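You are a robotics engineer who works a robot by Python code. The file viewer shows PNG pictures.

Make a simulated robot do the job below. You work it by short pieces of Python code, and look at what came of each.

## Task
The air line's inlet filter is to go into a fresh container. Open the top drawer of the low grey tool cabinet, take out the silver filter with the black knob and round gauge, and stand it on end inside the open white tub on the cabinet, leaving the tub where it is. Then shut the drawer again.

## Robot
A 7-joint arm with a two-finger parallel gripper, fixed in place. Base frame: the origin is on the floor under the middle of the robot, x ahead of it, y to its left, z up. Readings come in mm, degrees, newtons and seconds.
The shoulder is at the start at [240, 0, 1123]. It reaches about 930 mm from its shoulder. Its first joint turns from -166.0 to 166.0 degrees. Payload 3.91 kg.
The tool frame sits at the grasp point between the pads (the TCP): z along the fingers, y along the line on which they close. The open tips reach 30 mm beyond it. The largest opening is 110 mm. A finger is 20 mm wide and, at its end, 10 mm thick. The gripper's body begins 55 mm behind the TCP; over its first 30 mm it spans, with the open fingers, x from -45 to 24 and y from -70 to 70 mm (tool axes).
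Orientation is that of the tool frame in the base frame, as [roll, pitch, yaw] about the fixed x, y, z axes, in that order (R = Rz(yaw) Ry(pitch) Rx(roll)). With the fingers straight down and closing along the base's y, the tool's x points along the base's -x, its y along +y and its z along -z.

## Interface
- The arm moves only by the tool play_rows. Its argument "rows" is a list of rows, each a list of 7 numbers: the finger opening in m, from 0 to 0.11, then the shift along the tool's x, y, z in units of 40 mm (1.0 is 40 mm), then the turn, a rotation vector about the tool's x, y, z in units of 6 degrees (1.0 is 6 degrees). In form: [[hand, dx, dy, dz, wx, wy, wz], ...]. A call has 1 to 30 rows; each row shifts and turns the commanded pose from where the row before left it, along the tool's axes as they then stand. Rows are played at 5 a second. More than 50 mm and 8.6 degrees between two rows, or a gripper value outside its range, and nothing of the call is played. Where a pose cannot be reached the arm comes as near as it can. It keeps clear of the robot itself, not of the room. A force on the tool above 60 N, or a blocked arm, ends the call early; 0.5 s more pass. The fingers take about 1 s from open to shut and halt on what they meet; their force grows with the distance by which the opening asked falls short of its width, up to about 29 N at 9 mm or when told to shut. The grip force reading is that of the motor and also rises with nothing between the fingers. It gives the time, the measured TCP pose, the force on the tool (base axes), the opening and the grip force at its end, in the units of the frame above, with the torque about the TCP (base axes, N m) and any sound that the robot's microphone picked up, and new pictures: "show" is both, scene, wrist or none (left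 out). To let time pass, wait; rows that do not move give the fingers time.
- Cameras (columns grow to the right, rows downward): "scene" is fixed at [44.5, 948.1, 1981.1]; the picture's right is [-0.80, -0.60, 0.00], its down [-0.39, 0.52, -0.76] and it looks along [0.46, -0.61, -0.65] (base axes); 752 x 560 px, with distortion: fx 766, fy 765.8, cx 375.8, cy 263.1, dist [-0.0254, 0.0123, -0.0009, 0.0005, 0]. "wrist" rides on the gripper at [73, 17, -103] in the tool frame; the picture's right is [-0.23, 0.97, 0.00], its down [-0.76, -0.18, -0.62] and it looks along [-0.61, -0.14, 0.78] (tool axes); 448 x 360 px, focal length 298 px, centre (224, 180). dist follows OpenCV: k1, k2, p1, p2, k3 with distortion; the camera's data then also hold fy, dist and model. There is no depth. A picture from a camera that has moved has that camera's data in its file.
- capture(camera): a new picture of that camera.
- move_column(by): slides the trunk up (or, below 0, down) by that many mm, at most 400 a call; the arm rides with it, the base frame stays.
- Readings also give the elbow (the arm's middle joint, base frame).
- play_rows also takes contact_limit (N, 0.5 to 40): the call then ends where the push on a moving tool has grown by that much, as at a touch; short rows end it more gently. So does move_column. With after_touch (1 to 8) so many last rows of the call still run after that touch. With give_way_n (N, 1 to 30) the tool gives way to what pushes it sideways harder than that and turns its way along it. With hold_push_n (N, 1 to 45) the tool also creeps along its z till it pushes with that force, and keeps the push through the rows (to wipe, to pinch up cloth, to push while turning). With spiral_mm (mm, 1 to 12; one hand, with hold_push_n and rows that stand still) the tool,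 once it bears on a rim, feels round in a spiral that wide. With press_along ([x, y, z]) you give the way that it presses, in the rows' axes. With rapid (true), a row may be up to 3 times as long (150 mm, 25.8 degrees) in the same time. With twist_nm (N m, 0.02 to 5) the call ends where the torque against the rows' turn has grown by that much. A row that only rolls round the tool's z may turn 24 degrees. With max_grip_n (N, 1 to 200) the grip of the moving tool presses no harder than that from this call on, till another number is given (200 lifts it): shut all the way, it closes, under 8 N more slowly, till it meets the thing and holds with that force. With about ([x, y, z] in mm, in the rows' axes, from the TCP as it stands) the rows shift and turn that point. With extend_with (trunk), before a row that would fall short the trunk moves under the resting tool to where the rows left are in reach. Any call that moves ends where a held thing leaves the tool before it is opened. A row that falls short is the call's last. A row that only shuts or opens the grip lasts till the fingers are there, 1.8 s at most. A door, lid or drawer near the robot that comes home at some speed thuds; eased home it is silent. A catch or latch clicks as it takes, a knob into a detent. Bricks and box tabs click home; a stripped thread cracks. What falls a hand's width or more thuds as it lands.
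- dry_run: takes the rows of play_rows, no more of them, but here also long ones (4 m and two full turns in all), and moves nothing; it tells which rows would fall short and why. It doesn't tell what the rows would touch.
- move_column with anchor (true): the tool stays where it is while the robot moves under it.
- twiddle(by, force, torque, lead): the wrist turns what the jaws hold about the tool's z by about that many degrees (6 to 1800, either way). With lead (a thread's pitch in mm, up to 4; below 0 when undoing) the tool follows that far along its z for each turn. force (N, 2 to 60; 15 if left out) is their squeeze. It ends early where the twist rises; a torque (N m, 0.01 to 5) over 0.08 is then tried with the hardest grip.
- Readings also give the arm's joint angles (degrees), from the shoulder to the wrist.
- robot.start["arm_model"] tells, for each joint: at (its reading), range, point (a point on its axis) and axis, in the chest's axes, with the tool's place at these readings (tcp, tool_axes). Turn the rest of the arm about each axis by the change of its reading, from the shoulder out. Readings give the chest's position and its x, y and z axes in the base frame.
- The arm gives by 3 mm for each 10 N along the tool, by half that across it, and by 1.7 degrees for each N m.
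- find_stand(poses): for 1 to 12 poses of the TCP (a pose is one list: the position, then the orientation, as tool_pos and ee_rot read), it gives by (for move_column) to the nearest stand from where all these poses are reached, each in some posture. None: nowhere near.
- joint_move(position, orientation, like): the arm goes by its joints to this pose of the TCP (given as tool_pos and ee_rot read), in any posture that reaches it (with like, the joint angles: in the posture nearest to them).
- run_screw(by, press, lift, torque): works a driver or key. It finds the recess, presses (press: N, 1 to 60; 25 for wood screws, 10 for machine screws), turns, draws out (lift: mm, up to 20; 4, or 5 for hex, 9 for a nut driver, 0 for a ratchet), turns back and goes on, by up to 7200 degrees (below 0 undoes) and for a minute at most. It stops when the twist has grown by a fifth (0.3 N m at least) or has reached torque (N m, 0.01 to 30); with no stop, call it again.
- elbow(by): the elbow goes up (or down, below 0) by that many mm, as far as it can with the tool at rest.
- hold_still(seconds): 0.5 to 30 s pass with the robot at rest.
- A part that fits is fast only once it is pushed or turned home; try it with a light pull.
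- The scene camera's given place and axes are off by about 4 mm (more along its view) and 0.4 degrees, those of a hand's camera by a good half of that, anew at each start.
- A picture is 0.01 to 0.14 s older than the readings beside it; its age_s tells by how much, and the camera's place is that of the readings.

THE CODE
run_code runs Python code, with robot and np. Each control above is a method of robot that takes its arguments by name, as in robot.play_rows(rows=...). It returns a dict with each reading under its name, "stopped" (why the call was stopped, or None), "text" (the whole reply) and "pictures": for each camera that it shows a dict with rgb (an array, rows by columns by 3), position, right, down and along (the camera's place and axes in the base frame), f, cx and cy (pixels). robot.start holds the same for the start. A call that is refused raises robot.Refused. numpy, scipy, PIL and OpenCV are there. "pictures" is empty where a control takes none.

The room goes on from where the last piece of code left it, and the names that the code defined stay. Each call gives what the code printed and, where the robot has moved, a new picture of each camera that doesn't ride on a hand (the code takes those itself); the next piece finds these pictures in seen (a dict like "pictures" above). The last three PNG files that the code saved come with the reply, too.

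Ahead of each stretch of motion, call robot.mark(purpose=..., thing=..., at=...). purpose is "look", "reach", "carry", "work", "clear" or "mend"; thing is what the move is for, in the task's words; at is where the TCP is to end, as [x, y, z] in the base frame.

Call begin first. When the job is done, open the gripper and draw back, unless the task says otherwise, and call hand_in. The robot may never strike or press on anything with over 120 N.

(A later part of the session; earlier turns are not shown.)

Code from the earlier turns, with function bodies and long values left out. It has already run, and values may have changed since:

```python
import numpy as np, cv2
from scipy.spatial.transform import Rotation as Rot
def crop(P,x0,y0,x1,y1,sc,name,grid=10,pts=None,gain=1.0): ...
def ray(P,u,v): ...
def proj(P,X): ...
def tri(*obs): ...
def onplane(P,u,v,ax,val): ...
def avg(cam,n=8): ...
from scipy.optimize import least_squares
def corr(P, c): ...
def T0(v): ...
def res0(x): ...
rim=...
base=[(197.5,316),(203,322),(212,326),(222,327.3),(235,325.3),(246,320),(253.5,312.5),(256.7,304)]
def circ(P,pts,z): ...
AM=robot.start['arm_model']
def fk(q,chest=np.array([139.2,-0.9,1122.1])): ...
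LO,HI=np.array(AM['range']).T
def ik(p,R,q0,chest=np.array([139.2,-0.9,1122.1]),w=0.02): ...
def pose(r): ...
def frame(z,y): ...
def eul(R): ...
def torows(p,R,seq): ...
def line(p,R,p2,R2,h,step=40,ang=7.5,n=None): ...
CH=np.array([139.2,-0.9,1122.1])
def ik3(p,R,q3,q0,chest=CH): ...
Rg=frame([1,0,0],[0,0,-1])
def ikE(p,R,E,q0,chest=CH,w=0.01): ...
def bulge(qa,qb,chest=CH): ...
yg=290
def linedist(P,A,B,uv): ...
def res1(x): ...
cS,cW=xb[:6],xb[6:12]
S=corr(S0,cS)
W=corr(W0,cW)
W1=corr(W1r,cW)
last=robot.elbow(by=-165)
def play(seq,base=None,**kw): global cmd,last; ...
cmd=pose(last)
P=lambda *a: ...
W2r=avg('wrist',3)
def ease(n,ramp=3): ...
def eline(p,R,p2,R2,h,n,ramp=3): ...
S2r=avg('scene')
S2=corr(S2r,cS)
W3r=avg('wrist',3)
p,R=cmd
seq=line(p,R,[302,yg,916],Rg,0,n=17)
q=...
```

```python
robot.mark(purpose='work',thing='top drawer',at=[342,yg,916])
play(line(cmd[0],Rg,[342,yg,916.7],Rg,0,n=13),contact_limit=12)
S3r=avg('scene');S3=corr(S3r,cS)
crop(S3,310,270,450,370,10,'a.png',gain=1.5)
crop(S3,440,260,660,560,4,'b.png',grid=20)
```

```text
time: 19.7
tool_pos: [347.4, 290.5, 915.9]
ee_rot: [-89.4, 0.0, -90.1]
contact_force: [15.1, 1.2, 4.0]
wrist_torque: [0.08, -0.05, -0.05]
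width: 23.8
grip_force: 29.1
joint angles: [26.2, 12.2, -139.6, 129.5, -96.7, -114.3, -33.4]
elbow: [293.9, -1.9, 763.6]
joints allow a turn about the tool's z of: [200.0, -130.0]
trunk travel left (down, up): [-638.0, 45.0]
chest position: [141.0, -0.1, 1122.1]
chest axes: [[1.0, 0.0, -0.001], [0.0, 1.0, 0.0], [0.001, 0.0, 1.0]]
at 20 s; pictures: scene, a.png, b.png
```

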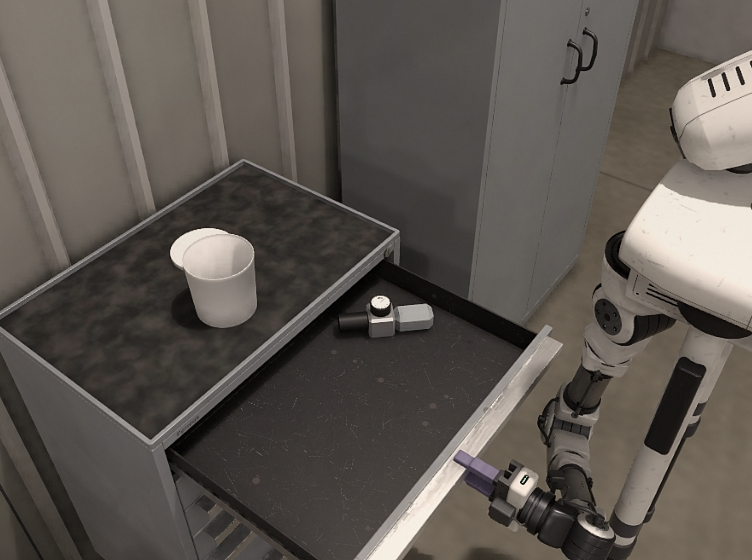

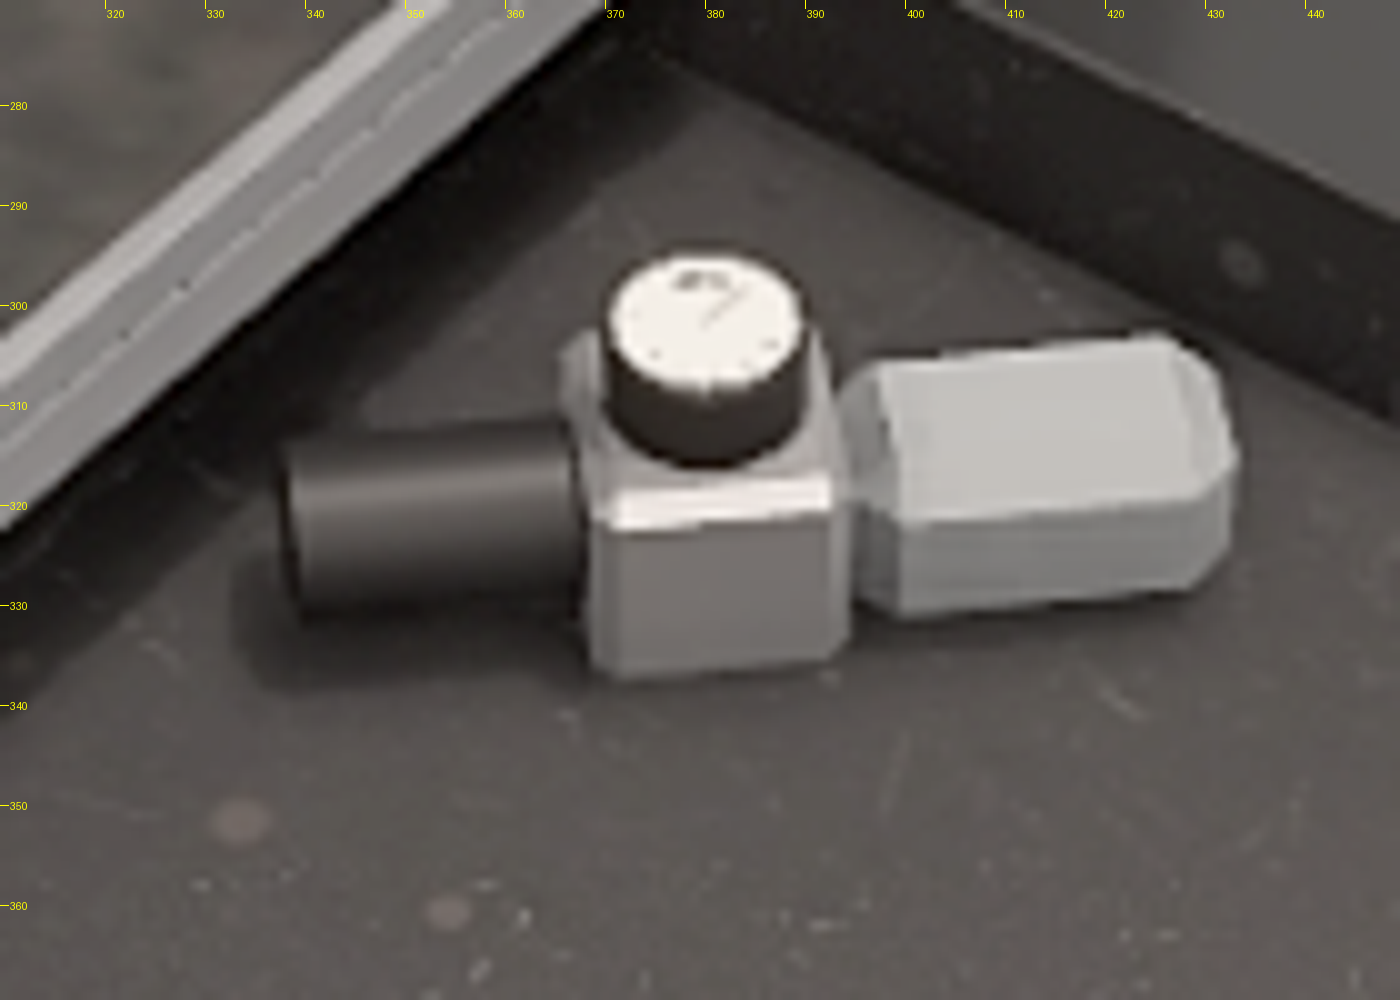

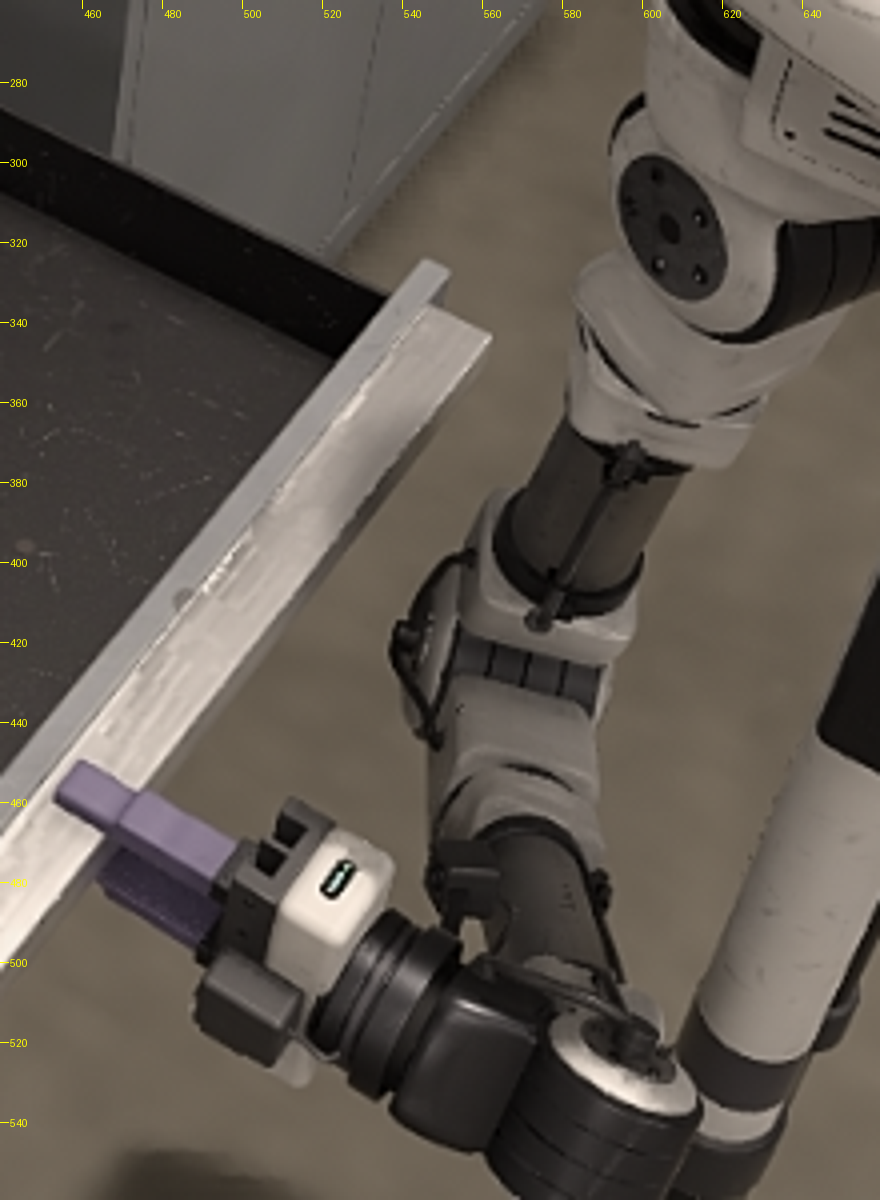

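```python
# drawer floor height from the 126.5 mm shift between two scene pictures
def ortho(Pc,xs,ys,z):
    X,Y=np.meshgrid(xs,ys);uv=proj(Pc,np.stack([X.ravel(),Y.ravel(),np.full(X.size,z)],1)).astype(np.float32)
    return cv2.remap(Pc['rgb'].astype(np.float32),uv[:,0].reshape(X.shape),uv[:,1].reshape(X.shape),cv2.INTER_CUBIC)
xs=np.arange(580,730,1.5);ys=np.arange(150,480,1.5)
print('rail corner',onplane(S2,503,314.5,2,927.2),onplane(S3,562,343.3,2,927.2))
for z in range(835,880,5):
    a=ortho(S2,xs,ys,z).mean(2);b=ortho(S3,xs-126.5,ys,z).mean(2)
    a-=cv2.GaussianBlur(a,(0,0),8);b-=cv2.GaussianBlur(b,(0,0),8);print(z,round(np.corrcoef(a.ravel(),b.ravel())[0,1],3),end='; ')
print()
for z in (955,960,965):print('base',z,circ(S,base,z))
for z in (1080,1085,1090):print('rim',z,circ(S,rim,z))
th=np.linspace(0,2*np.pi,60)
def ring(c,r,z):return np.stack([c[0]+r*np.cos(th),c[1]+r*np.sin(th),np.full(60,z)],1)
pts=[]
for z in (1080,1090):
    c=circ(S,rim,z)[0];pts+=list(proj(W1,ring(c,c[2],z)))
crop(W1,20,0,180,140,7,'a.png',pts=pts)
pts=[]
for z in (955,965):
    c=circ(S,base,z)[0];pts+=list(proj(W,ring(c,c[2],z)))
crop(W,235,180,325,240,10,'b.png',pts=pts)
```

```text
rail corner [481.8 -40.3 927.2] [356.  -40.3 927.2]
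835 0.615; 840 0.697; 845 0.716; 850 0.662; 855 0.558; 860 0.429; 865 0.325; 870 0.246; 875 0.186; 
base 955 (array([902.4, 283.2,  57.5]), np.float64(0.2))
base 960 (array([898.2, 286.5,  57.2]), np.float64(0.2))
base 965 (array([894. , 289.7,  56.9]), np.float64(0.2))
rim 1080 (array([901.6, 283. ,  64.3]), np.float64(0.7))
rim 1085 (array([896.8, 286.7,  64. ]), np.float64(0.7))
rim 1090 (array([892. , 290.4,  63.6]), np.float64(0.7))
at 20 s; pictures: a.png, b.png
```

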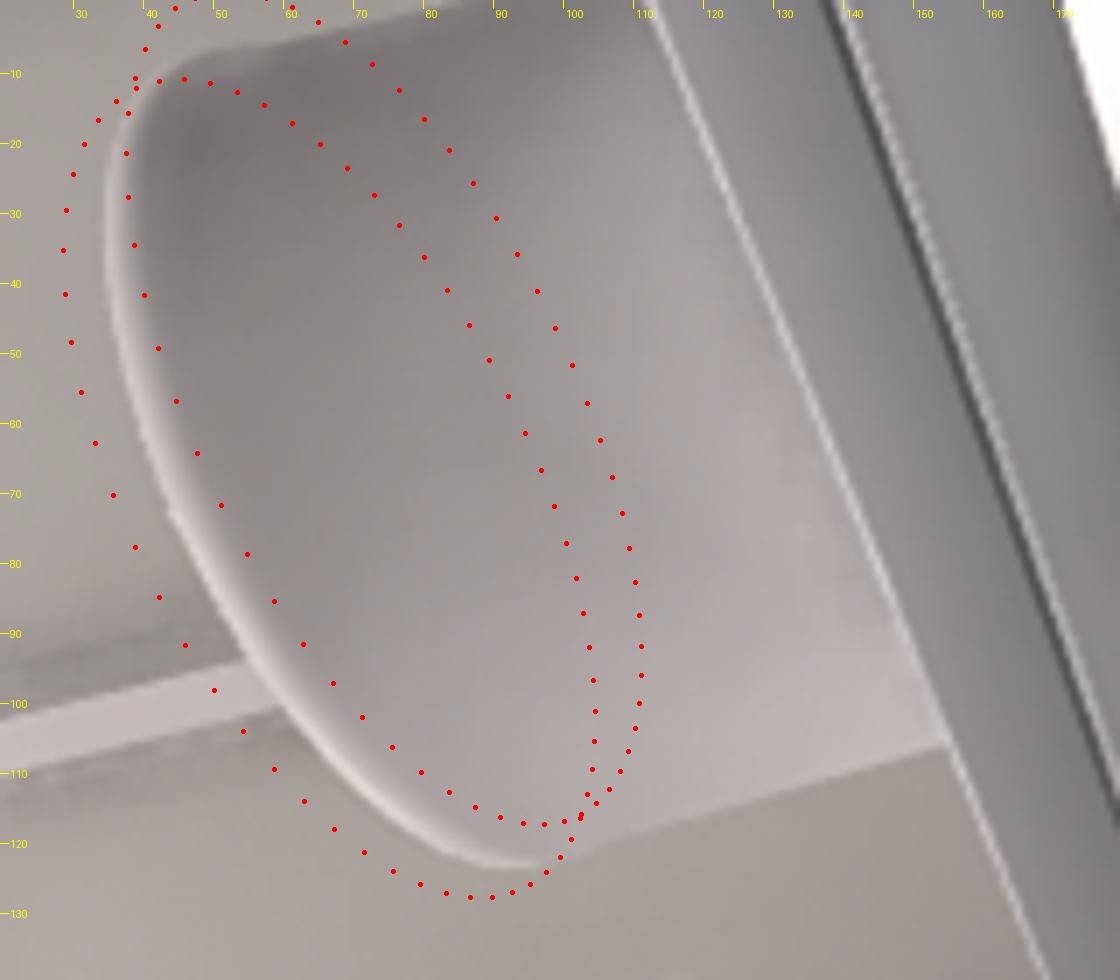

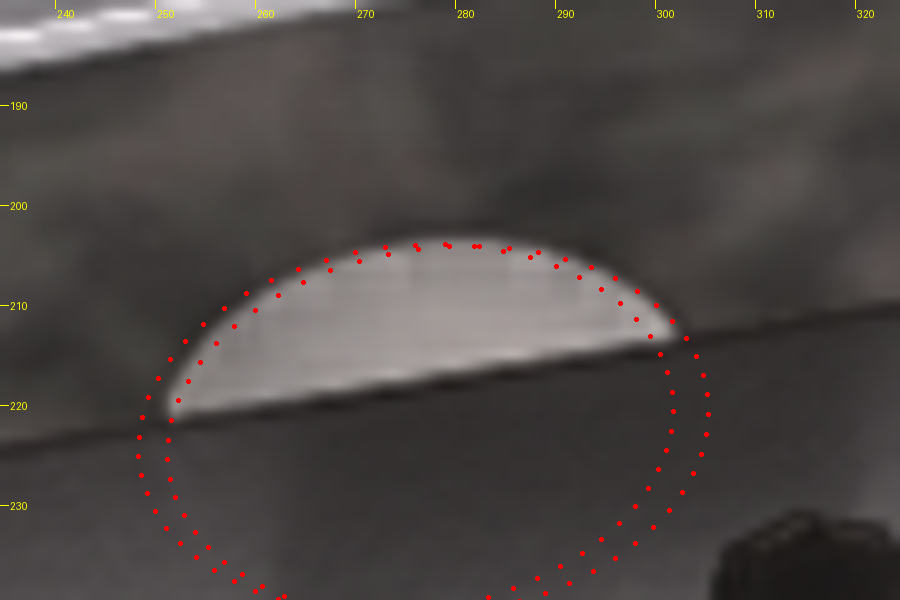

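```python
zf=850
def fmodel(x):
    cx,cy,yaw,L,Wd,H,c,hg=x
    u=P(np.cos(np.radians(yaw)),np.sin(np.radians(yaw)),0);v=P(-u[1],u[0],0);w=P(0,0,1);C=P(cx,cy,zf+H/2)
    return C,u,v,w
def resf(x):
    cx,cy,yaw,L,Wd,H,c,hg=x;C,u,v,w=fmodel(x);T=lambda a,b,d:C+a*u+b*v+d*w
    r=[]
    for X,uv in((T(L/2-c,Wd/2,H/2-c),(370.7,322.7)),(T(-L/2+c,Wd/2,H/2-c),(392.4,320.5)),(T(L/2-c,Wd/2,-H/2+c),(371.3,337)),(T(-L/2+c,Wd/2,-H/2+c),(392.3,335.2)),
                (T(L/2-c,Wd/2-c,H/2),(370.3,319)),(T(-L/2+c,Wd/2-c,H/2),(392,317)),(T(L/2-c,-Wd/2+c,H/2),(368.5,302.7)),(T(0,0,hg),(380,301.5)),(T(L/2,Wd/2-c,-H/2+c),(368.4,335.6)),(T(-L/2,Wd/2-c,-H/2+c),(394.4,333.2))):
        r+=list(proj(S3,X)[0]-uv)
    for uv in((339.2,322.5),(366,320.6),(398.5,318.3),(427.2,315.6)):r.append(linedist(S3,C,C+100*u,uv))
    return np.array(r)
f=least_squares(resf,[675,80,47,52,52,50,4,48]);xf=f.x;print(xf.round(1),f.fun.round(1))
C,u,v,w=fmodel(xf)
def loc(uv,h):
    X=onplane(S3,*uv,2,C[2]+h)-C;return round(X@u,1),round(X@v,1)
print('knob end',loc((338.3,322.5),0),'bowl start',loc((398.5,318.3),0),'bowl chamfer',loc((427.2,315.6),0),'end',loc((432,315.3),0))
print('mm/px',np.linalg.norm(C-S3['position'])/766)
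pts=[]
for a,r in((84,18.5),(26,18.5),(-36,25),(-94,25),(-103,17)):
    pts+=[C+a*u+r*(np.cos(t)*v+np.sin(t)*w) for t in np.linspace(0,2*np.pi,25)]
pts+=[C+xf[7]*w+20*(np.cos(t)*v+np.sin(t)*u) for t in np.linspace(0,2*np.pi,25)]
crop(S3,325,285,445,345,12,'a.png',gain=1.5,pts=proj(S3,pts))
crop(S2,385,400,505,510,10,'b.png',gain=1.6)
crop(S3,445,435,565,555,10,'c.png',gain=1.6)
```

```text
[693.9  72.4  43.4  52.8  54.8  51.8   5.1  49.5] [ 0.2 -0.2  0.1  0.3 -0.3  0.1 -0.2  0.2  0.4 -0.2  0.2  0.1 -0.2  0.4  0.2  0.  -0.2 -0.1 -0.1  0.2 -0.  -0.2 -0.5 -0. ]
knob end (np.float64(84.3), np.float64(-0.1)) bowl start (np.float64(-37.2), np.float64(1.4)) bowl chamfer (np.float64(-96.0), np.float64(0.1)) end (np.float64(-105.8), np.float64(0.3))
mm/px 2.0174501271041922
at 20 s; pictures: a.png, b.png, c.png
```

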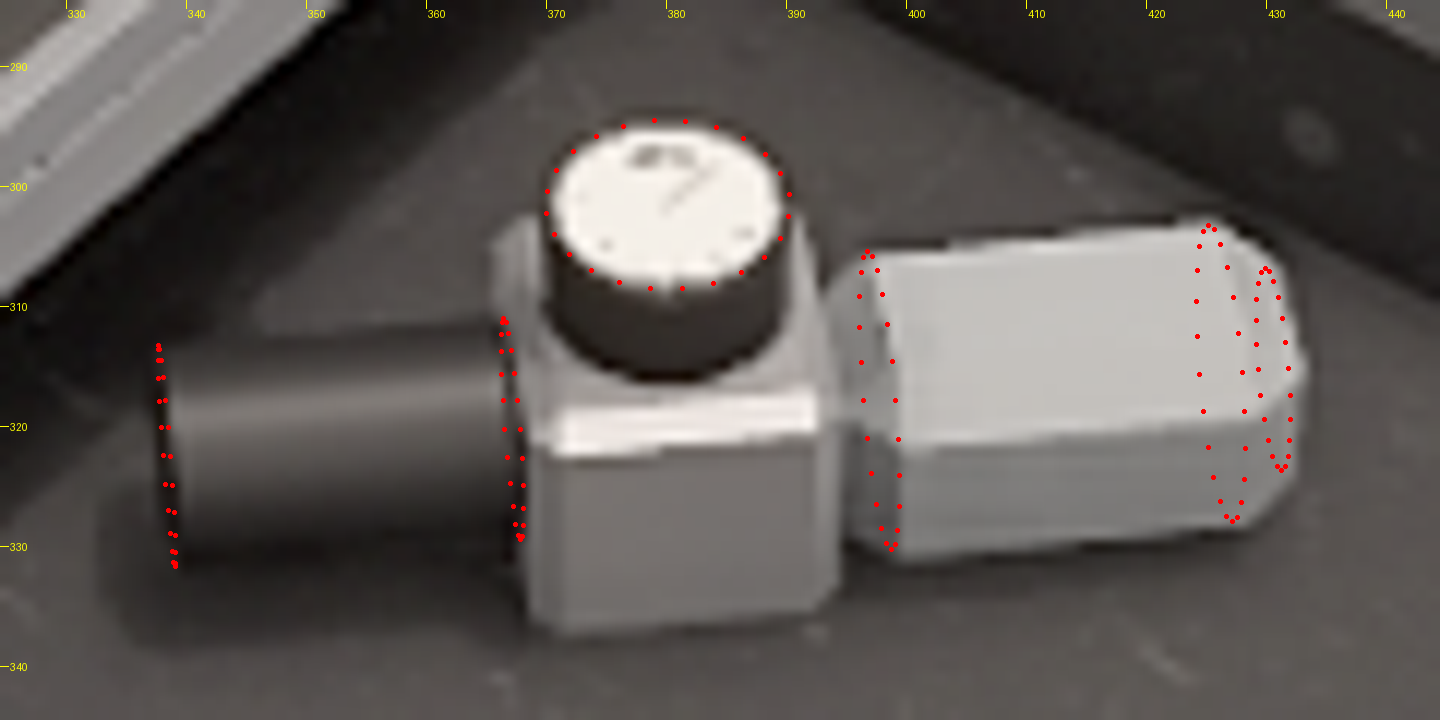

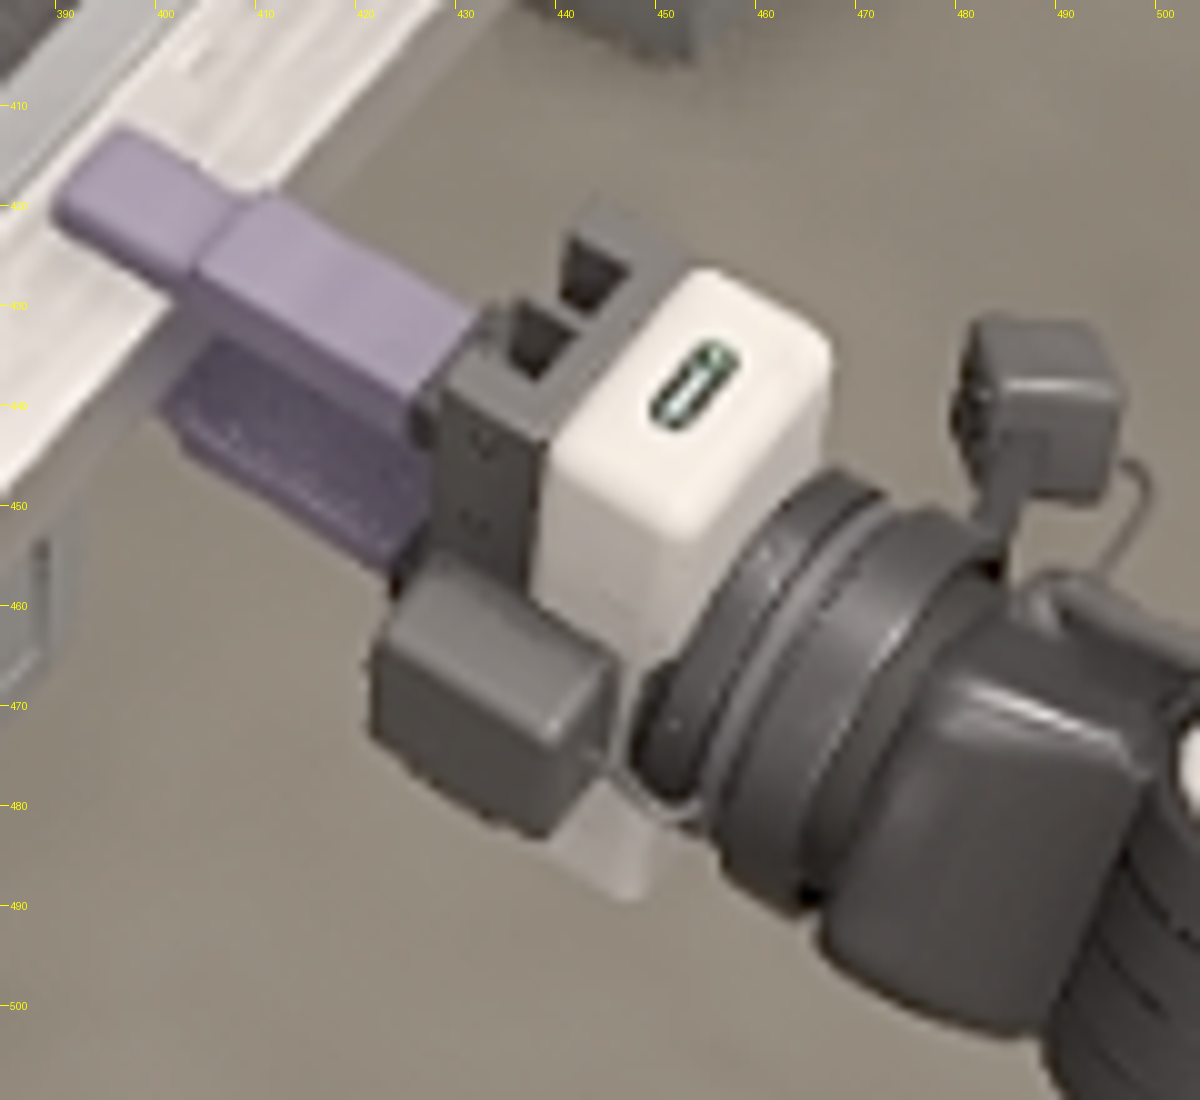

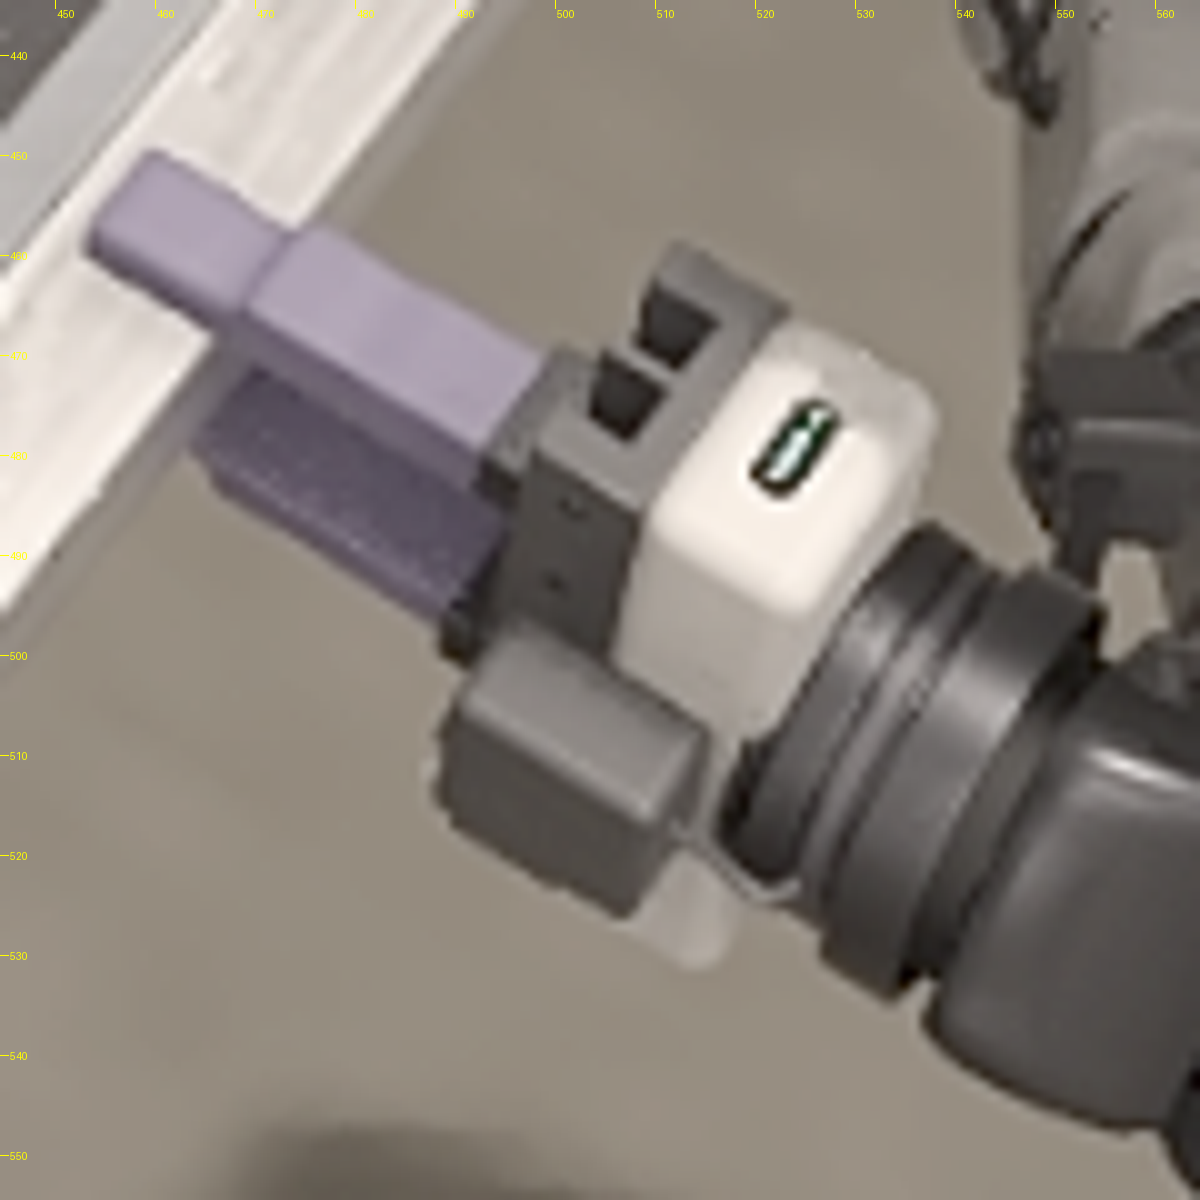

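```python
p2=P(473.9,289.7,916.3)
for nm,uv,yy in(('housing front top',(428.7,436.5),24),('housing/white joint',(439,443.8),24),('block front top outer',(422.5,464.3),45),('block rear top outer',(440,473.5),45),('block rear bottom outer',(438.5,483.5),45),('finger step',(404.5,426.5),11),('finger root',(425.5,438.5),11),('tip',(390,419.5),10)):
    print(nm,(Rg.T@(onplane(S2,*uv,1,p2[1]+yy)-p2)).round(1))
print('cab edge',onplane(S3,320,297,2,969.6),'beam bottom',onplane(S3,340,296,0,762))
def boxpts(x0,x1,y0,y1,z0,z1,st=5):
    g=[np.linspace(a,b,max(2,int(abs(b-a)/st)+1)) for a,b in((x0,x1),(y0,y1),(z0,z1))]
    X=np.stack(np.meshgrid(*g,indexing='ij'),-1);m=np.ones(X.shape[:3],bool);m[1:-1,1:-1,1:-1]=False;return X[m]
def handpts(op,st=5):
    h=op/2
    return {'tips':np.r_[boxpts(-10,10,h,h+10,0,30,st),boxpts(-10,10,-h-10,-h,0,30,st)],
     'fing':np.r_[boxpts(-12,12,h,h+15,-62,0,st),boxpts(-12,12,-h-15,-h,-62,0,st)],
     'body':np.r_[boxpts(-24,24,-62,62,-112,-58,st),boxpts(-45,-24,-25,25,-105,-58,st)],
     'cam':boxpts(55,98,-3,40,-135,-90,st),'wrist':boxpts(-42,42,-42,42,-205,-112,st*2)}
def dbox(X,b):
    lo=np.array(b[0::2]);hi=np.array(b[1::2]);d=np.maximum(lo-X,X-hi)
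    return np.linalg.norm(np.maximum(d,0),axis=-1)+np.minimum(d.max(-1),0)
def obst(xr=353):
    return {'beam':(761.5,1223,-90,590,935,970),'floor':(xr+33,900,-50,552,837,850),'rail':(xr,xr+34,-40,541,904,928),'front':(xr+33,xr+50,-62,563,837,933),'wallR':(xr+33,900,-52,-43,837,912),'wallL':(xr+33,900,545,554,837,912),'low':(727,1223,-90,590,0,835),'postR':(761,1223,-90,-60,0,970)}
OB=obst()
def handclear(p,R,op,H=None,OB=OB):
    H=H or handpts(op);out={}
    for k,X in H.items():
        Xw=p+X@R.T;d={o:dbox(Xw,b).min() for o,b in OB.items()};o=min(d,key=d.get);out[k]=(o,round(float(d[o]),1))
    return out
def grasp(a,phi,t,al=0):
    ph=np.radians(phi);al=np.radians(al)
    z=-(np.cos(al)*(np.cos(ph)*w+np.sin(ph)*v)+np.sin(al)*u);y=np.cos(ph)*v-np.sin(ph)*w
    R=frame(z,y);return C+a*u-(30-t)*R[:,2],R
for a,phi,t in((39,15,14),(39,20,12),(39,25,9),(39,30,7),(39,20,10)):
    pg,Rk=grasp(a,phi,t);print(a,phi,t,pg.round(0),Rk[:,0].round(2),handclear(pg,Rk,47))
for a,phi,t,al in((39,15,13,-5),(39,15,12,-10),(39,20,11,-5),(39,10,14,-15)):
    pg,Rk=grasp(a,phi,t,al);print(a,phi,t,al,pg.round(0),handclear(pg,Rk,47))
```

```text
housing front top [-24.  -59.  -55.9]
housing/white joint [-24.  -56.2 -75.5]
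block front top outer [-45.  -12.4 -60.8]
block rear top outer [-45.  -16.7 -94. ]
block rear bottom outer [-45.   12.1 -93.1]
finger step [-11.  -26.8  -0.8]
finger root [-11.  -28.5 -42.5]
tip [-10.  -20.6  29.4]
cab edge [765.  168.5 969.6] beam bottom [762.  113.7 932.5]
39 15 14 [719. 102. 891.] [-0.73 -0.69 -0.  ] {'tips': ('floor', 3.7), 'fing': ('beam', 13.9), 'body': ('beam', -6.1), 'cam': ('beam', 96.6), 'wrist': ('beam', 39.2)}
39 20 12 [718. 104. 893.] [-0.73 -0.69  0.  ] {'tips': ('floor', 3.2), 'fing': ('beam', 16.7), 'body': ('beam', -0.3), 'cam': ('beam', 103.1), 'wrist': ('beam', 43.3)}
39 25 9 [716. 106. 895.] [-0.73 -0.69  0.  ] {'tips': ('floor', 3.6), 'fing': ('beam', 19.4), 'body': ('beam', 7.2), 'cam': ('floor', 109.6), 'wrist': ('beam', 48.5)}
39 30 7 [714. 108. 896.] [-0.73 -0.69  0.  ] {'tips': ('floor', 3.1), 'fing': ('beam', 21.9), 'body': ('beam', 14.6), 'cam': ('floor', 103.8), 'wrist': ('beam', 53.1)}
39 20 10 [717. 104. 895.] [-0.73 -0.69  0.  ] {'tips': ('floor', 5.1), 'fing': ('beam', 16.8), 'body': ('beam', 0.4), 'cam': ('beam', 103.7), 'wrist': ('beam', 45.2)}
39 15 13 -5 [718. 101. 892.] {'tips': ('floor', 3.9), 'fing': ('beam', 16.9), 'body': ('beam', -0.8), 'cam': ('beam', 102.1), 'wrist': ('beam', 46.1)}
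39 15 12 -10 [717. 100. 893.] {'tips': ('floor', 4.1), 'fing': ('beam', 19.5), 'body': ('beam', 4.6), 'cam': ('wallR', 92.9), 'wrist': ('beam', 52.3)}
39 20 11 -5 [717. 103. 894.] {'tips': ('floor', 3.3), 'fing': ('beam', 19.4), 'body': ('beam', 5.4), 'cam': ('floor', 106.2), 'wrist': ('beam', 51.1)}
39 10 14 -15 [717.  98. 891.] {'tips': ('floor', 4.2), 'fing': ('beam', 20.0), 'body': ('beam', 3.7), 'cam': ('wallR', 77.2), 'wrist': ('beam', 50.5)}
at 20 s; pictures: none, as the robot has not moved
```

```python
from scipy.interpolate import CubicSpline, PchipInterpolator
from scipy.spatial.transform import RotationSpline
AX=np.array(AM['axis']);AX/=np.linalg.norm(AX,axis=1)[:,None];PT=np.array(AM['point']);AT=np.array(AM['at'])
KX=[np.array([[0,-a[2],a[1]],[a[2],0,-a[0]],[-a[1],a[0],0]]) for a in AX];TA=np.array(AM['tool_axes']).T;TC=np.array(AM['tcp'])
def fk2(q,chest=CH):
    R=np.eye(3);t=np.zeros(3);pts=np.zeros((7,3));ax=np.zeros((7,3))
    for i in range(7):
        pts[i]=R@PT[i]+t+chest;ax[i]=R@AX[i];a=np.radians(q[i]-AT[i])
        Ri=np.eye(3)+np.sin(a)*KX[i]+(1-np.cos(a))*KX[i]@KX[i]
        t=t+R@(PT[i]-Ri@PT[i]);R=R@Ri
    return R@TC+t+chest,R@TA,pts,ax
def dls(q,p,R,chest=CH,it=12):
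    q=np.array(q,float)
    for k in range(it):
        a,B,pts,ax=fk2(q,chest);D=R@B.T
        e=np.r_[(p-a)/1000,0.5*np.array([D[2,1]-D[1,2],D[0,2]-D[2,0],D[1,0]-D[0,1]])*0.3]
        if np.linalg.norm(e)<1e-4:break
        J=np.r_[np.cross(ax,(a-pts)/1000).T,ax.T*0.3];free=np.ones(7,bool)
        for _ in range(3):
            Jf=J*free;dq=np.degrees(Jf.T@np.linalg.solve(Jf@Jf.T+1e-5*np.eye(6),e))
            bad=free&(((q>=HI)&(dq>0))|((q<=LO)&(dq<0)))
            if not bad.any():break
            free&=~bad
        dq*=min(1,3/np.abs(dq).max());q=np.clip(q+dq,LO,HI)
    return q,np.linalg.norm(e)*1000
def armclear(q,chest=CH,OB=OB):
    a,B,pts,ax=fk2(q,chest);Sh=pts[1];E=pts[3];Wr=pts[5]
    s=np.linspace(0,1,13)[:,None]
    parts={'upper':(Sh+ax[2]*360*s,45),'fore':(Wr-ax[4]*360*s,45),'elbow':(E+ax[3]*np.array([[-25],[0],[25]]),50),'wrist':(Wr[None],62)}
    best=(1e9,)
    for k,(X,r) in parts.items():
        for o,b in OB.items():
            d=dbox(X,b).min()-r
            if d<best[0]:best=(round(float(d)),k,o)
    return best
def spline(wps,ts,n,ramp=2):
    ps=PchipInterpolator(ts,np.array([x[0] for x in wps],float));rs=RotationSpline(ts,Rot.from_matrix([x[1] for x in wps]))
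    tt=np.linspace(ts[0],ts[-1],400);X=ps(tt);Rr=rs(tt)
    ds=np.hypot(np.linalg.norm(np.diff(X,axis=0),axis=1)/50,np.degrees((Rr[:-1].inv()*Rr[1:]).magnitude())/8.6)
    cs=np.r_[0,np.cumsum(ds)];ti=np.interp(ease(n,ramp)*cs[-1],cs,tt)
    hs=[x[2] for x in wps]
    return [(ps(t),rs(t).as_matrix(),hs[min(len(ts)-1,np.searchsorted(ts,t-1e-9))]) for t in ti]
H10=handpts(50,12)
def sim(seq,q,chest=CH,every=2,OB=OB):
    for i,(a,B,h) in enumerate(seq):
        q,e=dls(q,a,B,chest)
        if every and (i%every==0 or i==len(seq)-1):
            hc=min(handclear(a,B,0,H10,OB).values(),key=lambda t:t[1])
            print(i,a.round(0),q.round(0),round(e),'E',fk2(q,chest)[2][3].round(0),armclear(q,chest,OB),hc)
    return q
pg,Rk=grasp(39,25,10);ppre=pg-Rk[:,2]*90
def mid(R1,R2,s):return R1@Rot.from_rotvec(Rot.from_matrix(R1.T@R2).as_rotvec()*s).as_matrix()
print(np.degrees(Rot.from_matrix(Rg.T@Rk).magnitude()))
qn=np.array(last['joint angles'])
for dz in (0,45):
    ch=CH+P(0,0,dz);q,_=dls(qn,P(315,290,916),Rg)
    wps=[(P(315,290,916+dz),Rg,.047),(P(325,290,1030),mid(Rg,Rk,.2),.047),(P(470,250,1060),mid(Rg,Rk,.65),.047),(ppre,Rk,.047)]
    seq=spline(wps,[0,1,2.5,4],24)+line(ppre,Rk,pg,Rk,.047,n=4)
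    print('dz',dz);sim(seq,q,ch)
```

```text
78.44000940322418
dz 0
0 [315. 290. 925.] [  31.    7. -147.  129. -102. -115.  -36.] 0 E [261.   9. 761.] (46, 'upper', 'rail') ('rail', 9.1)
2 [317. 290. 972.] [  32.   -2. -144.  133. -106. -110.  -44.] 0 E [217.  37. 763.] (74, 'upper', 'rail') ('rail', 11.4)
4 [ 322.  290. 1022.] [  35.  -14. -143.  135. -110. -106.  -51.] 0 E [156.  84. 781.] (107, 'upper', 'rail') ('rail', 54.2)
6 [ 341.  287. 1041.] [  39.  -24. -141.  135. -110. -105.  -54.] 0 E [118. 127. 806.] (127, 'upper', 'rail') ('rail', 69.8)
8 [ 376.  278. 1051.] [  45.  -32. -139.  137. -108. -103.  -57.] 0 E [104. 167. 832.] (138, 'upper', 'rail') ('front', 72.6)
10 [ 417.  267. 1057.] [  52.  -40. -136.  137. -105. -102.  -61.] 0 E [104. 211. 862.] (145, 'upper', 'rail') ('front', 79.3)
12 [ 459.  254. 1060.] [  60.  -48. -133.  136. -103. -101.  -64.] 0 E [119. 255. 897.] (131, 'fore', 'rail') ('front', 96.4)
14 [ 504.  237. 1056.] [  68.  -54. -129.  134.  -99. -100.  -68.] 0 E [149. 291. 929.] (108, 'fore', 'rail') ('front', 118.9)
16 [ 551.  214. 1043.] [  76.  -59. -125.  132.  -95.  -99.  -71.] 0 E [190. 314. 952.] (80, 'fore', 'rail') ('front', 134.0)
18 [ 598.  188. 1023.] [  84.  -62. -120.  128.  -91.  -98.  -73.] 0 E [236. 326. 968.] (50, 'fore', 'rail') ('floor', 128.7)
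20 [ 644.  161. 1000.] [  93.  -64. -116.  123.  -87.  -97.  -75.] 0 E [286. 328. 980.] (15, 'elbow', 'rail') ('beam', 80.5)
22 [683. 138. 980.] [ 100.  -66. -113.  118.  -84.  -96.  -75.] 0 E [329. 323. 988.] (-7, 'elbow', 'rail') ('beam', 40.8)
24 [697. 126. 955.] [ 102.  -64. -111.  116.  -81.  -95.  -75.] 0 E [340. 315. 978.] (-20, 'elbow', 'rail') ('beam', 27.0)
26 [710. 112. 914.] [ 103.  -61. -106.  115.  -76.  -91.  -74.] 0 E [344. 304. 958.] (-39, 'elbow', 'rail') ('beam', 18.4)
27 [716. 105. 894.] [ 103.  -60. -104.  114.  -74.  -90.  -73.] 0 E [346. 298. 949.] (-46, 'elbow', 'rail') ('floor', 2.1)
dz 45
0 [315. 290. 968.] [  31.    7. -147.  129. -101. -115.  -36.] 0 E [261.   9. 806.] (41, 'upper', 'rail') ('rail', 9.7)
2 [ 318.  290. 1004.] [  32.   -1. -144.  132. -104. -113.  -42.] 0 E [220.  35. 808.] (73, 'upper', 'rail') ('rail', 38.9)
4 [ 327.  290. 1032.] [  35.  -11. -142.  134. -106. -111.  -46.] 0 E [173.  73. 819.] (106, 'upper', 'rail') ('rail', 62.9)
6 [ 353.  284. 1045.] [  40.  -18. -139.  135. -104. -110.  -49.] 0 E [147. 106. 834.] (125, 'upper', 'rail') ('front', 70.3)
8 [ 389.  275. 1053.] [  46.  -25. -136.  137. -101. -109.  -52.] 0 E [134. 142. 852.] (138, 'upper', 'rail') ('front', 73.9)
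10 [ 428.  263. 1058.] [  52.  -32. -133.  138.  -98. -107.  -56.] 0 E [131. 183. 875.] (132, 'fore', 'rail') ('front', 82.7)
12 [ 469.  250. 1060.] [  60.  -39. -130.  137.  -95. -105.  -60.] 0 E [141. 226. 903.] (115, 'fore', 'rail') ('front', 101.6)
14 [ 512.  233. 1055.] [  68.  -45. -126.  135.  -91. -104.  -64.] 0 E [167. 260. 928.] (92, 'fore', 'rail') ('front', 123.0)
16 [ 557.  210. 1041.] [  76.  -49. -122.  133.  -86. -103.  -67.] 0 E [202. 282. 945.] (64, 'fore', 'rail') ('front', 136.3)
18 [ 602.  185. 1021.] [  85.  -52. -118.  129.  -82. -102.  -69.] 0 E [242. 295. 959.] (36, 'fore', 'rail') ('floor', 126.7)
20 [646. 159. 999.] [  93.  -55. -115.  124.  -78. -100.  -71.] 0 E [286. 299. 970.] (11, 'fore', 'rail') ('beam', 78.2)
22 [683. 137. 980.] [ 100.  -57. -113.  118.  -76.  -99.  -71.] 0 E [325. 297. 980.] (-11, 'elbow', 'rail') ('beam', 40.5)
24 [697. 126. 955.] [ 102.  -55. -110.  116.  -73.  -97.  -70.] 0 E [333. 289. 972.] (-21, 'elbow', 'rail') ('beam', 27.0)
26 [710. 112. 914.] [ 102.  -52. -106.  114.  -68.  -94.  -69.] 0 E [335. 276. 955.] (-35, 'fore', 'rail') ('beam', 18.4)
27 [716. 105. 894.] [ 103.  -51. -104.  112.  -66.  -92.  -68.] 0 E [336. 269. 947.] (-44, 'fore', 'rail') ('floor', 2.1)
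at 20 s; pictures: none, as the robot has not moved
```

```python
def manifold(q,p,R,chest,step=6,N=80):
    out=[q]
    for sgn in (1,-1):
        qq=q.copy();prev=None;L=[]
        for k in range(N):
            a,B,pts,ax=fk2(qq,chest);J=np.r_[np.cross(ax,(a-pts)/1000).T,ax.T*.3];n=np.linalg.svd(J)[2][-1]
            if prev is None:n*=sgn*np.sign(n[0])
            elif n@prev<0:n=-n
            prev=n;q2=qq+n*step
            if (q2<LO).any() or (q2>HI).any():break
            qq,e=dls(q2,p,R,chest);L.append(qq)
        out=out+L if sgn==1 else L[::-1]+out
    return out
def jpath(qa,qb,chest):
    best=(1e9,);bh=('',1e9)
    for s in np.linspace(0,1,13):
        q=qa+(qb-qa)*s;c=armclear(q,chest);best=min(best,c);a,B,_,_=fk2(q,chest)
        h=min(handclear(a,B,0,H10).values(),key=lambda t:t[1]);bh=min(bh,h,key=lambda t:t[1])
    return best,bh
for dz in (0,45):
  ch=CH+P(0,0,dz)
  q=qn
  for a,B,h in line(P(347,290,916),Rg,P(312,290,916),Rg,0,n=4)+line(P(312,290,916),Rg,P(305,290,975),Rg,0,n=5):q,_=dls(q,a,B)
  qs=q;print('dz',dz,'start',qs.round(0))
  for pgoal,s in ((P(315,300,1100+dz),0),(P(330,320,1080+dz),.2)):
    Rgo=mid(Rg,Rk,s);qg,e=dls([-90,30,-15,130,-110,-106,-60],pgoal,Rgo,ch,it=80);print(pgoal,s,round(e,1))
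    M=manifold(qg,pgoal,Rgo,ch)
    for qq in M[::5]+[M[-1]]:print('   ',qq.round(0),fk2(qq,ch)[2][3].round(0),jpath(qs,qq,ch),bulge(qs,qq,ch))
```

```text
dz 0 start [  30.    1. -146.  133. -107. -109.  -45.]
[ 315.  300. 1100.] 0 0.0
    [-164.   29.   56.  137. -120.  -80.  -57.] [ 65.  81. 816.] ((36, 'upper', 'rail'), ('rail', 21.6)) (59, 98, array([ 329.,  307., 1158.]))
    [-146.   21.   36.  137. -115.  -89.  -62.] [121. 103. 797.] ((42, 'upper', 'rail'), ('rail', 21.6)) (22, 55, array([ 326.,  306., 1121.]))
    [-127.   18.   14.  137. -113.  -96.  -65.] [160. 120. 790.] ((43, 'upper', 'rail'), ('rail', 21.6)) (16, 31, array([ 325.,  304., 1105.]))
    [-107.   18.   -7.  137. -111. -102.  -67.] [194. 134. 790.] ((40, 'upper', 'rail'), ('rail', 20.5)) (16, 16, array([ 325.,  302., 1100.]))
    [ -87.   20.  -28.  137. -109. -108.  -70.] [230. 150. 794.] ((32, 'upper', 'rail'), ('rail', 18.9)) (18, 23, array([ 327.,  300., 1100.]))
    [ -72.   24.  -45.  137. -107. -114.  -72.] [268. 167. 803.] ((17, 'upper', 'rail'), ('rail', 16.1)) (22, 32, array([ 330.,  300., 1100.]))
[ 330.  320. 1080.] 0.2 0.0
    [-163.   48.   65.  131. -125.  -77.  -45.] [-17. 112. 893.] ((13, 'upper', 'rail'), ('rail', 21.6)) (141, 175, array([ 360.,  320., 1217.]))
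    [-150.   35.   49.  131. -117.  -90.  -53.] [ 55. 135. 842.] ((25, 'upper', 'rail'), ('rail', 21.2)) (75, 107, array([ 346.,  320., 1153.]))
    [-133.   28.   29.  131. -112. -100.  -58.] [117. 154. 819.] ((30, 'upper', 'rail'), ('rail', 17.5)) (33, 62, array([ 346.,  320., 1111.]))
    [-114.   25.    8.  131. -109. -109.  -61.] [168. 170. 811.] ((30, 'upper', 'rail'), ('rail', 15.2)) (26, 35, array([ 346.,  320., 1088.]))
    [ -99.   25.   -9.  131. -107. -115.  -63.] [205. 181. 812.] ((25, 'upper', 'rail'), ('rail', 13.7)) (29, 31, array([ 346.,  320., 1081.]))
dz 45 start [  30.    1. -146.  133. -107. -109.  -45.]
[ 315.  300. 1145.] 0 0.0
    [-164.   29.   56.  137. -120.  -80.  -57.] [ 65.  81. 861.] ((29, 'upper', 'rail'), ('rail', 59.8)) (59, 98, array([ 329.,  307., 1203.]))
    [-146.   21.   36.  137. -115.  -89.  -62.] [121. 103. 842.] ((37, 'upper', 'rail'), ('rail', 59.8)) (22, 55, array([ 326.,  306., 1166.]))
    [-127.   18.   14.  137. -113.  -96.  -65.] [160. 120. 835.] ((38, 'upper', 'rail'), ('rail', 59.8)) (16, 31, array([ 325.,  304., 1150.]))
    [-107.   18.   -7.  137. -111. -102.  -67.] [194. 134. 835.] ((35, 'upper', 'rail'), ('rail', 59.8)) (16, 16, array([ 325.,  302., 1145.]))
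    [ -87.   20.  -28.  137. -109. -108.  -70.] [230. 150. 839.] ((25, 'upper', 'rail'), ('rail', 59.8)) (18, 23, array([ 327.,  300., 1145.]))
    [ -72.   24.  -45.  137. -107. -114.  -72.] [268. 167. 848.] ((9, 'upper', 'rail'), ('rail', 58.1)) (22, 32, array([ 330.,  300., 1145.]))
[ 330.  320. 1125.] 0.2 0.0
    [-163.   48.   65.  131. -125.  -77.  -45.] [-17. 112. 938.] ((1, 'elbow', 'floor'), ('rail', 59.8)) (141, 175, array([ 360.,  320., 1262.]))
    [-150.   35.   49.  131. -117.  -90.  -53.] [ 55. 135. 887.] ((19, 'upper', 'rail'), ('rail', 59.8)) (75, 107, array([ 346.,  320., 1198.]))
    [-133.   28.   29.  131. -112. -100.  -58.] [117. 154. 864.] ((24, 'upper', 'rail'), ('rail', 59.8)) (33, 62, array([ 346.,  320., 1156.]))
    [-114.   25.    8.  131. -109. -109.  -61.] [168. 170. 856.] ((23, 'upper', 'rail'), ('rail', 58.6)) (26, 35, array([ 346.,  320., 1133.]))
    [ -99.   25.   -9.  131. -107. -115.  -63.] [205. 181. 857.] ((18, 'upper', 'rail'), ('rail', 56.3)) (29, 31, array([ 346.,  320., 1126.]))
at 20 s; pictures: none, as the robot has not moved
```

```python
TUB=P(897.5,286.5,963.5)
def placepose(yaw,a=39,t=10,h=0):
    z=P(np.cos(np.radians(yaw)),np.sin(np.radians(yaw)),0);R=frame(z,np.cross(w,z))
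    return TUB+P(0,0,105+a+h)-(30-t)*z,R
for zgo in (1100,1180):
  pgo=P(315,320,zgo);qg,e=dls([-90,30,-15,130,-110,-106,-60],pgo,Rg,CH,it=80);M=manifold(qg,pgo,Rg,CH)
  print('goal',zgo,[(qq[0].round(),jpath(qs,qq,CH)[0][0],jpath(qs,qq,CH)[1][1]) for qq in M[::4]+[M[-1]]])
  for qq in (M[-1],M[len(M)//2]):
    wps=[(pgo,Rg,.047),(P(500,260,zgo-10),mid(Rg,Rk,.6),.047),(ppre,Rk,.047)]
    seq=spline(wps,[0,1,2.2],16)+line(ppre,Rk,pg,Rk,.047,n=4)
    print(zgo,qq.round(0));q=sim(seq,qq,CH,every=4)
M=manifold(q,pg,Rk,CH)
for qq in M[::3]:print(qq.round(0),fk2(qq)[2][3].round(0),armclear(qq))
```

```text
goal 1100 [(np.float64(-162.0), 32, 21.6), (np.float64(-149.0), 38, 21.6), (np.float64(-134.0), 40, 21.3), (np.float64(-118.0), 40, 20.0), (np.float64(-102.0), 36, 18.8), (np.float64(-87.0), 28, 17.4), (np.float64(-75.0), 17, 14.2)]
1100 [ -75.   25.  -40.  134. -105. -113.  -69.]
0 [ 324.  318. 1100.] [ -75.   25.  -39.  134. -104. -114.  -69.] 0 E [264. 177. 808.] (42, 'upper', 'rail') ('front', 135.1)
4 [ 417.  292. 1097.] [ -90.   31.   -1.  135.  -98. -115.  -69.] 0 E [239. 214. 831.] (65, 'elbow', 'rail') ('front', 122.5)
8 [ 523.  249. 1086.] [ -90.   45.   27.  131.  -91. -115.  -72.] 0 E [256. 277. 891.] (23, 'fore', 'rail') ('front', 149.4)
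12 [ 639.  176. 1022.] [ -76.   50.   44.  123.  -78. -114.  -72.] 0 E [334. 278. 912.] (-45, 'fore', 'rail') ('beam', 92.9)
16 [697. 126. 955.] [ -69.   50.   53.  116.  -69. -111.  -70.] 0 E [371. 257. 905.] (-57, 'elbow', 'rail') ('beam', 27.0)
19 [716. 105. 894.] [ -68.   44.   59.  114.  -62. -105.  -67.] 0 E [364. 234. 877.] (-45, 'fore', 'front') ('floor', 2.1)
1100 [-118.   19.    7.  134. -111.  -98.  -64.]
0 [ 324.  318. 1100.] [-117.   20.    8.  134. -110.  -98.  -64.] 0 E [171. 142. 797.] (100, 'upper', 'rail') ('front', 135.1)
4 [ 417.  292. 1097.] [-109.   32.   19.  135. -102. -105.  -67.] 0 E [179. 212. 836.] (106, 'upper', 'rail') ('front', 122.5)
8 [ 523.  249. 1086.] [ -95.   47.   32.  131.  -94. -110.  -72.] 0 E [231. 285. 901.] (46, 'fore', 'rail') ('front', 149.4)
12 [ 639.  176. 1022.] [ -80.   53.   49.  123.  -81. -110.  -73.] 0 E [320. 292. 926.] (-32, 'fore', 'rail') ('beam', 92.9)
16 [697. 126. 955.] [ -71.   53.   58.  116.  -72. -107.  -72.] 0 E [363. 273. 921.] (-57, 'elbow', 'rail') ('beam', 27.0)
19 [716. 105. 894.] [ -71.   48.   64.  114.  -65. -102.  -69.] 0 E [359. 252. 892.] (-50, 'elbow', 'rail') ('floor', 2.1)
goal 1180 [(np.float64(-164.0), 7, 21.6), (np.float64(-153.0), 15, 21.6), (np.float64(-141.0), 19, 21.6), (np.float64(-126.0), 20, 21.5), (np.float64(-111.0), 17, 18.8), (np.float64(-96.0), 9, 16.2), (np.float64(-82.0), -12, 13.2), (np.float64(-82.0), -12, 13.2)]
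1180 [ -82.   38.  -33.  133. -105. -113.  -83.]
0 [ 325.  318. 1180.] [ -81.   39.  -32.  133. -104. -114.  -83.] 0 E [260. 249. 861.] (29, 'elbow', 'rail') ('rail', 211.1)
4 [ 424.  290. 1177.] [ -88.   46.   -2.  131. -102. -115.  -81.] 0 E [249. 283. 898.] (29, 'elbow', 'rail') ('front', 201.4)
8 [ 538.  242. 1158.] [ -85.   59.   24.  125.  -98. -115.  -80.] 0 E [282. 322. 965.] (6, 'elbow', 'rail') ('front', 219.7)
12 [ 646.  170. 1046.] [ -74.   55.   44.  121.  -82. -113.  -75.] 0 E [346. 292. 939.] (-53, 'elbow', 'rail') ('beam', 101.0)
16 [697. 126. 955.] [ -70.   51.   55.  116.  -71. -109.  -71.] 0 E [368. 263. 911.] (-57, 'elbow', 'rail') ('beam', 27.0)
19 [716. 105. 894.] [ -70.   46.   61.  114.  -63. -104.  -67.] 0 E [362. 240. 882.] (-44, 'elbow', 'rail') ('floor', 2.1)
1180 [-126.   34.   15.  133. -115.  -88.  -74.]
0 [ 325.  318. 1180.] [-125.   35.   16.  133. -114.  -88.  -74.] 0 E [111. 196. 847.] (134, 'upper', 'rail') ('rail', 211.1)
4 [ 424.  290. 1177.] [-116.   51.   27.  131. -110.  -94.  -75.] 0 E [123. 275. 919.] (147, 'upper', 'rail') ('front', 201.4)
8 [ 538.  242. 1158.] [-101.   68.   40.  125. -106.  -99.  -77.] 0 E [ 198.  341. 1012.] (102, 'elbow', 'rail') ('front', 219.7)
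12 [ 646.  170. 1046.] [-86.  69.  59. 121. -91. -97. -76.] 0 E [ 292.  338. 1008.] (27, 'elbow', 'rail') ('beam', 101.0)
16 [697. 126. 955.] [-79.  66.  70. 116. -82. -93. -75.] 0 E [338. 319. 985.] (-14, 'elbow', 'rail') ('beam', 27.0)
19 [716. 105. 894.] [-77.  61.  77. 114. -75. -88. -74.] 0 E [345. 302. 956.] (-42, 'elbow', 'rail') ('floor', 2.1)
[ -67.  123.  123.  114. -131.  -27.  -58.] [ 391.  275. 1300.] (90, 'wrist', 'beam')
[ -71.  117.  117.  114. -119.  -33.  -66.] [ 378.  299. 1270.] (90, 'wrist', 'beam')
[ -74.  109.  110.  114. -109.  -41.  -72.] [ 364.  322. 1227.] (90, 'wrist', 'beam')
[ -77.  100.  103.  114. -100.  -50.  -75.] [ 352.  339. 1174.] (90, 'wrist', 'beam')
[-79.  89.  96. 114. -92. -60. -77.] [ 343.  345. 1114.] (90, 'wrist', 'beam')
[-79.  79.  89. 114. -86. -71. -77.] [ 339.  339. 1052.] (50, 'elbow', 'rail')
[-78.  68.  82. 114. -79. -82. -75.] [341. 321. 992.] (-8, 'elbow', 'rail')
[-76.  58.  74. 114. -72. -92. -73.] [347. 292. 939.] (-48, 'fore', 'rail')
[ -72.   49.   65.  114.  -66. -101.  -69.] [358. 255. 896.] (-49, 'elbow', 'rail')
[ -65.   41.   55.  114.  -59. -109.  -65.] [370. 217. 864.] (-51, 'fore', 'front')
[ -58.   35.   44.  114.  -52. -115.  -60.] [383. 180. 844.] (-50, 'fore', 'floor')
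at 20 s; pictures: none, as the robot has not moved
```

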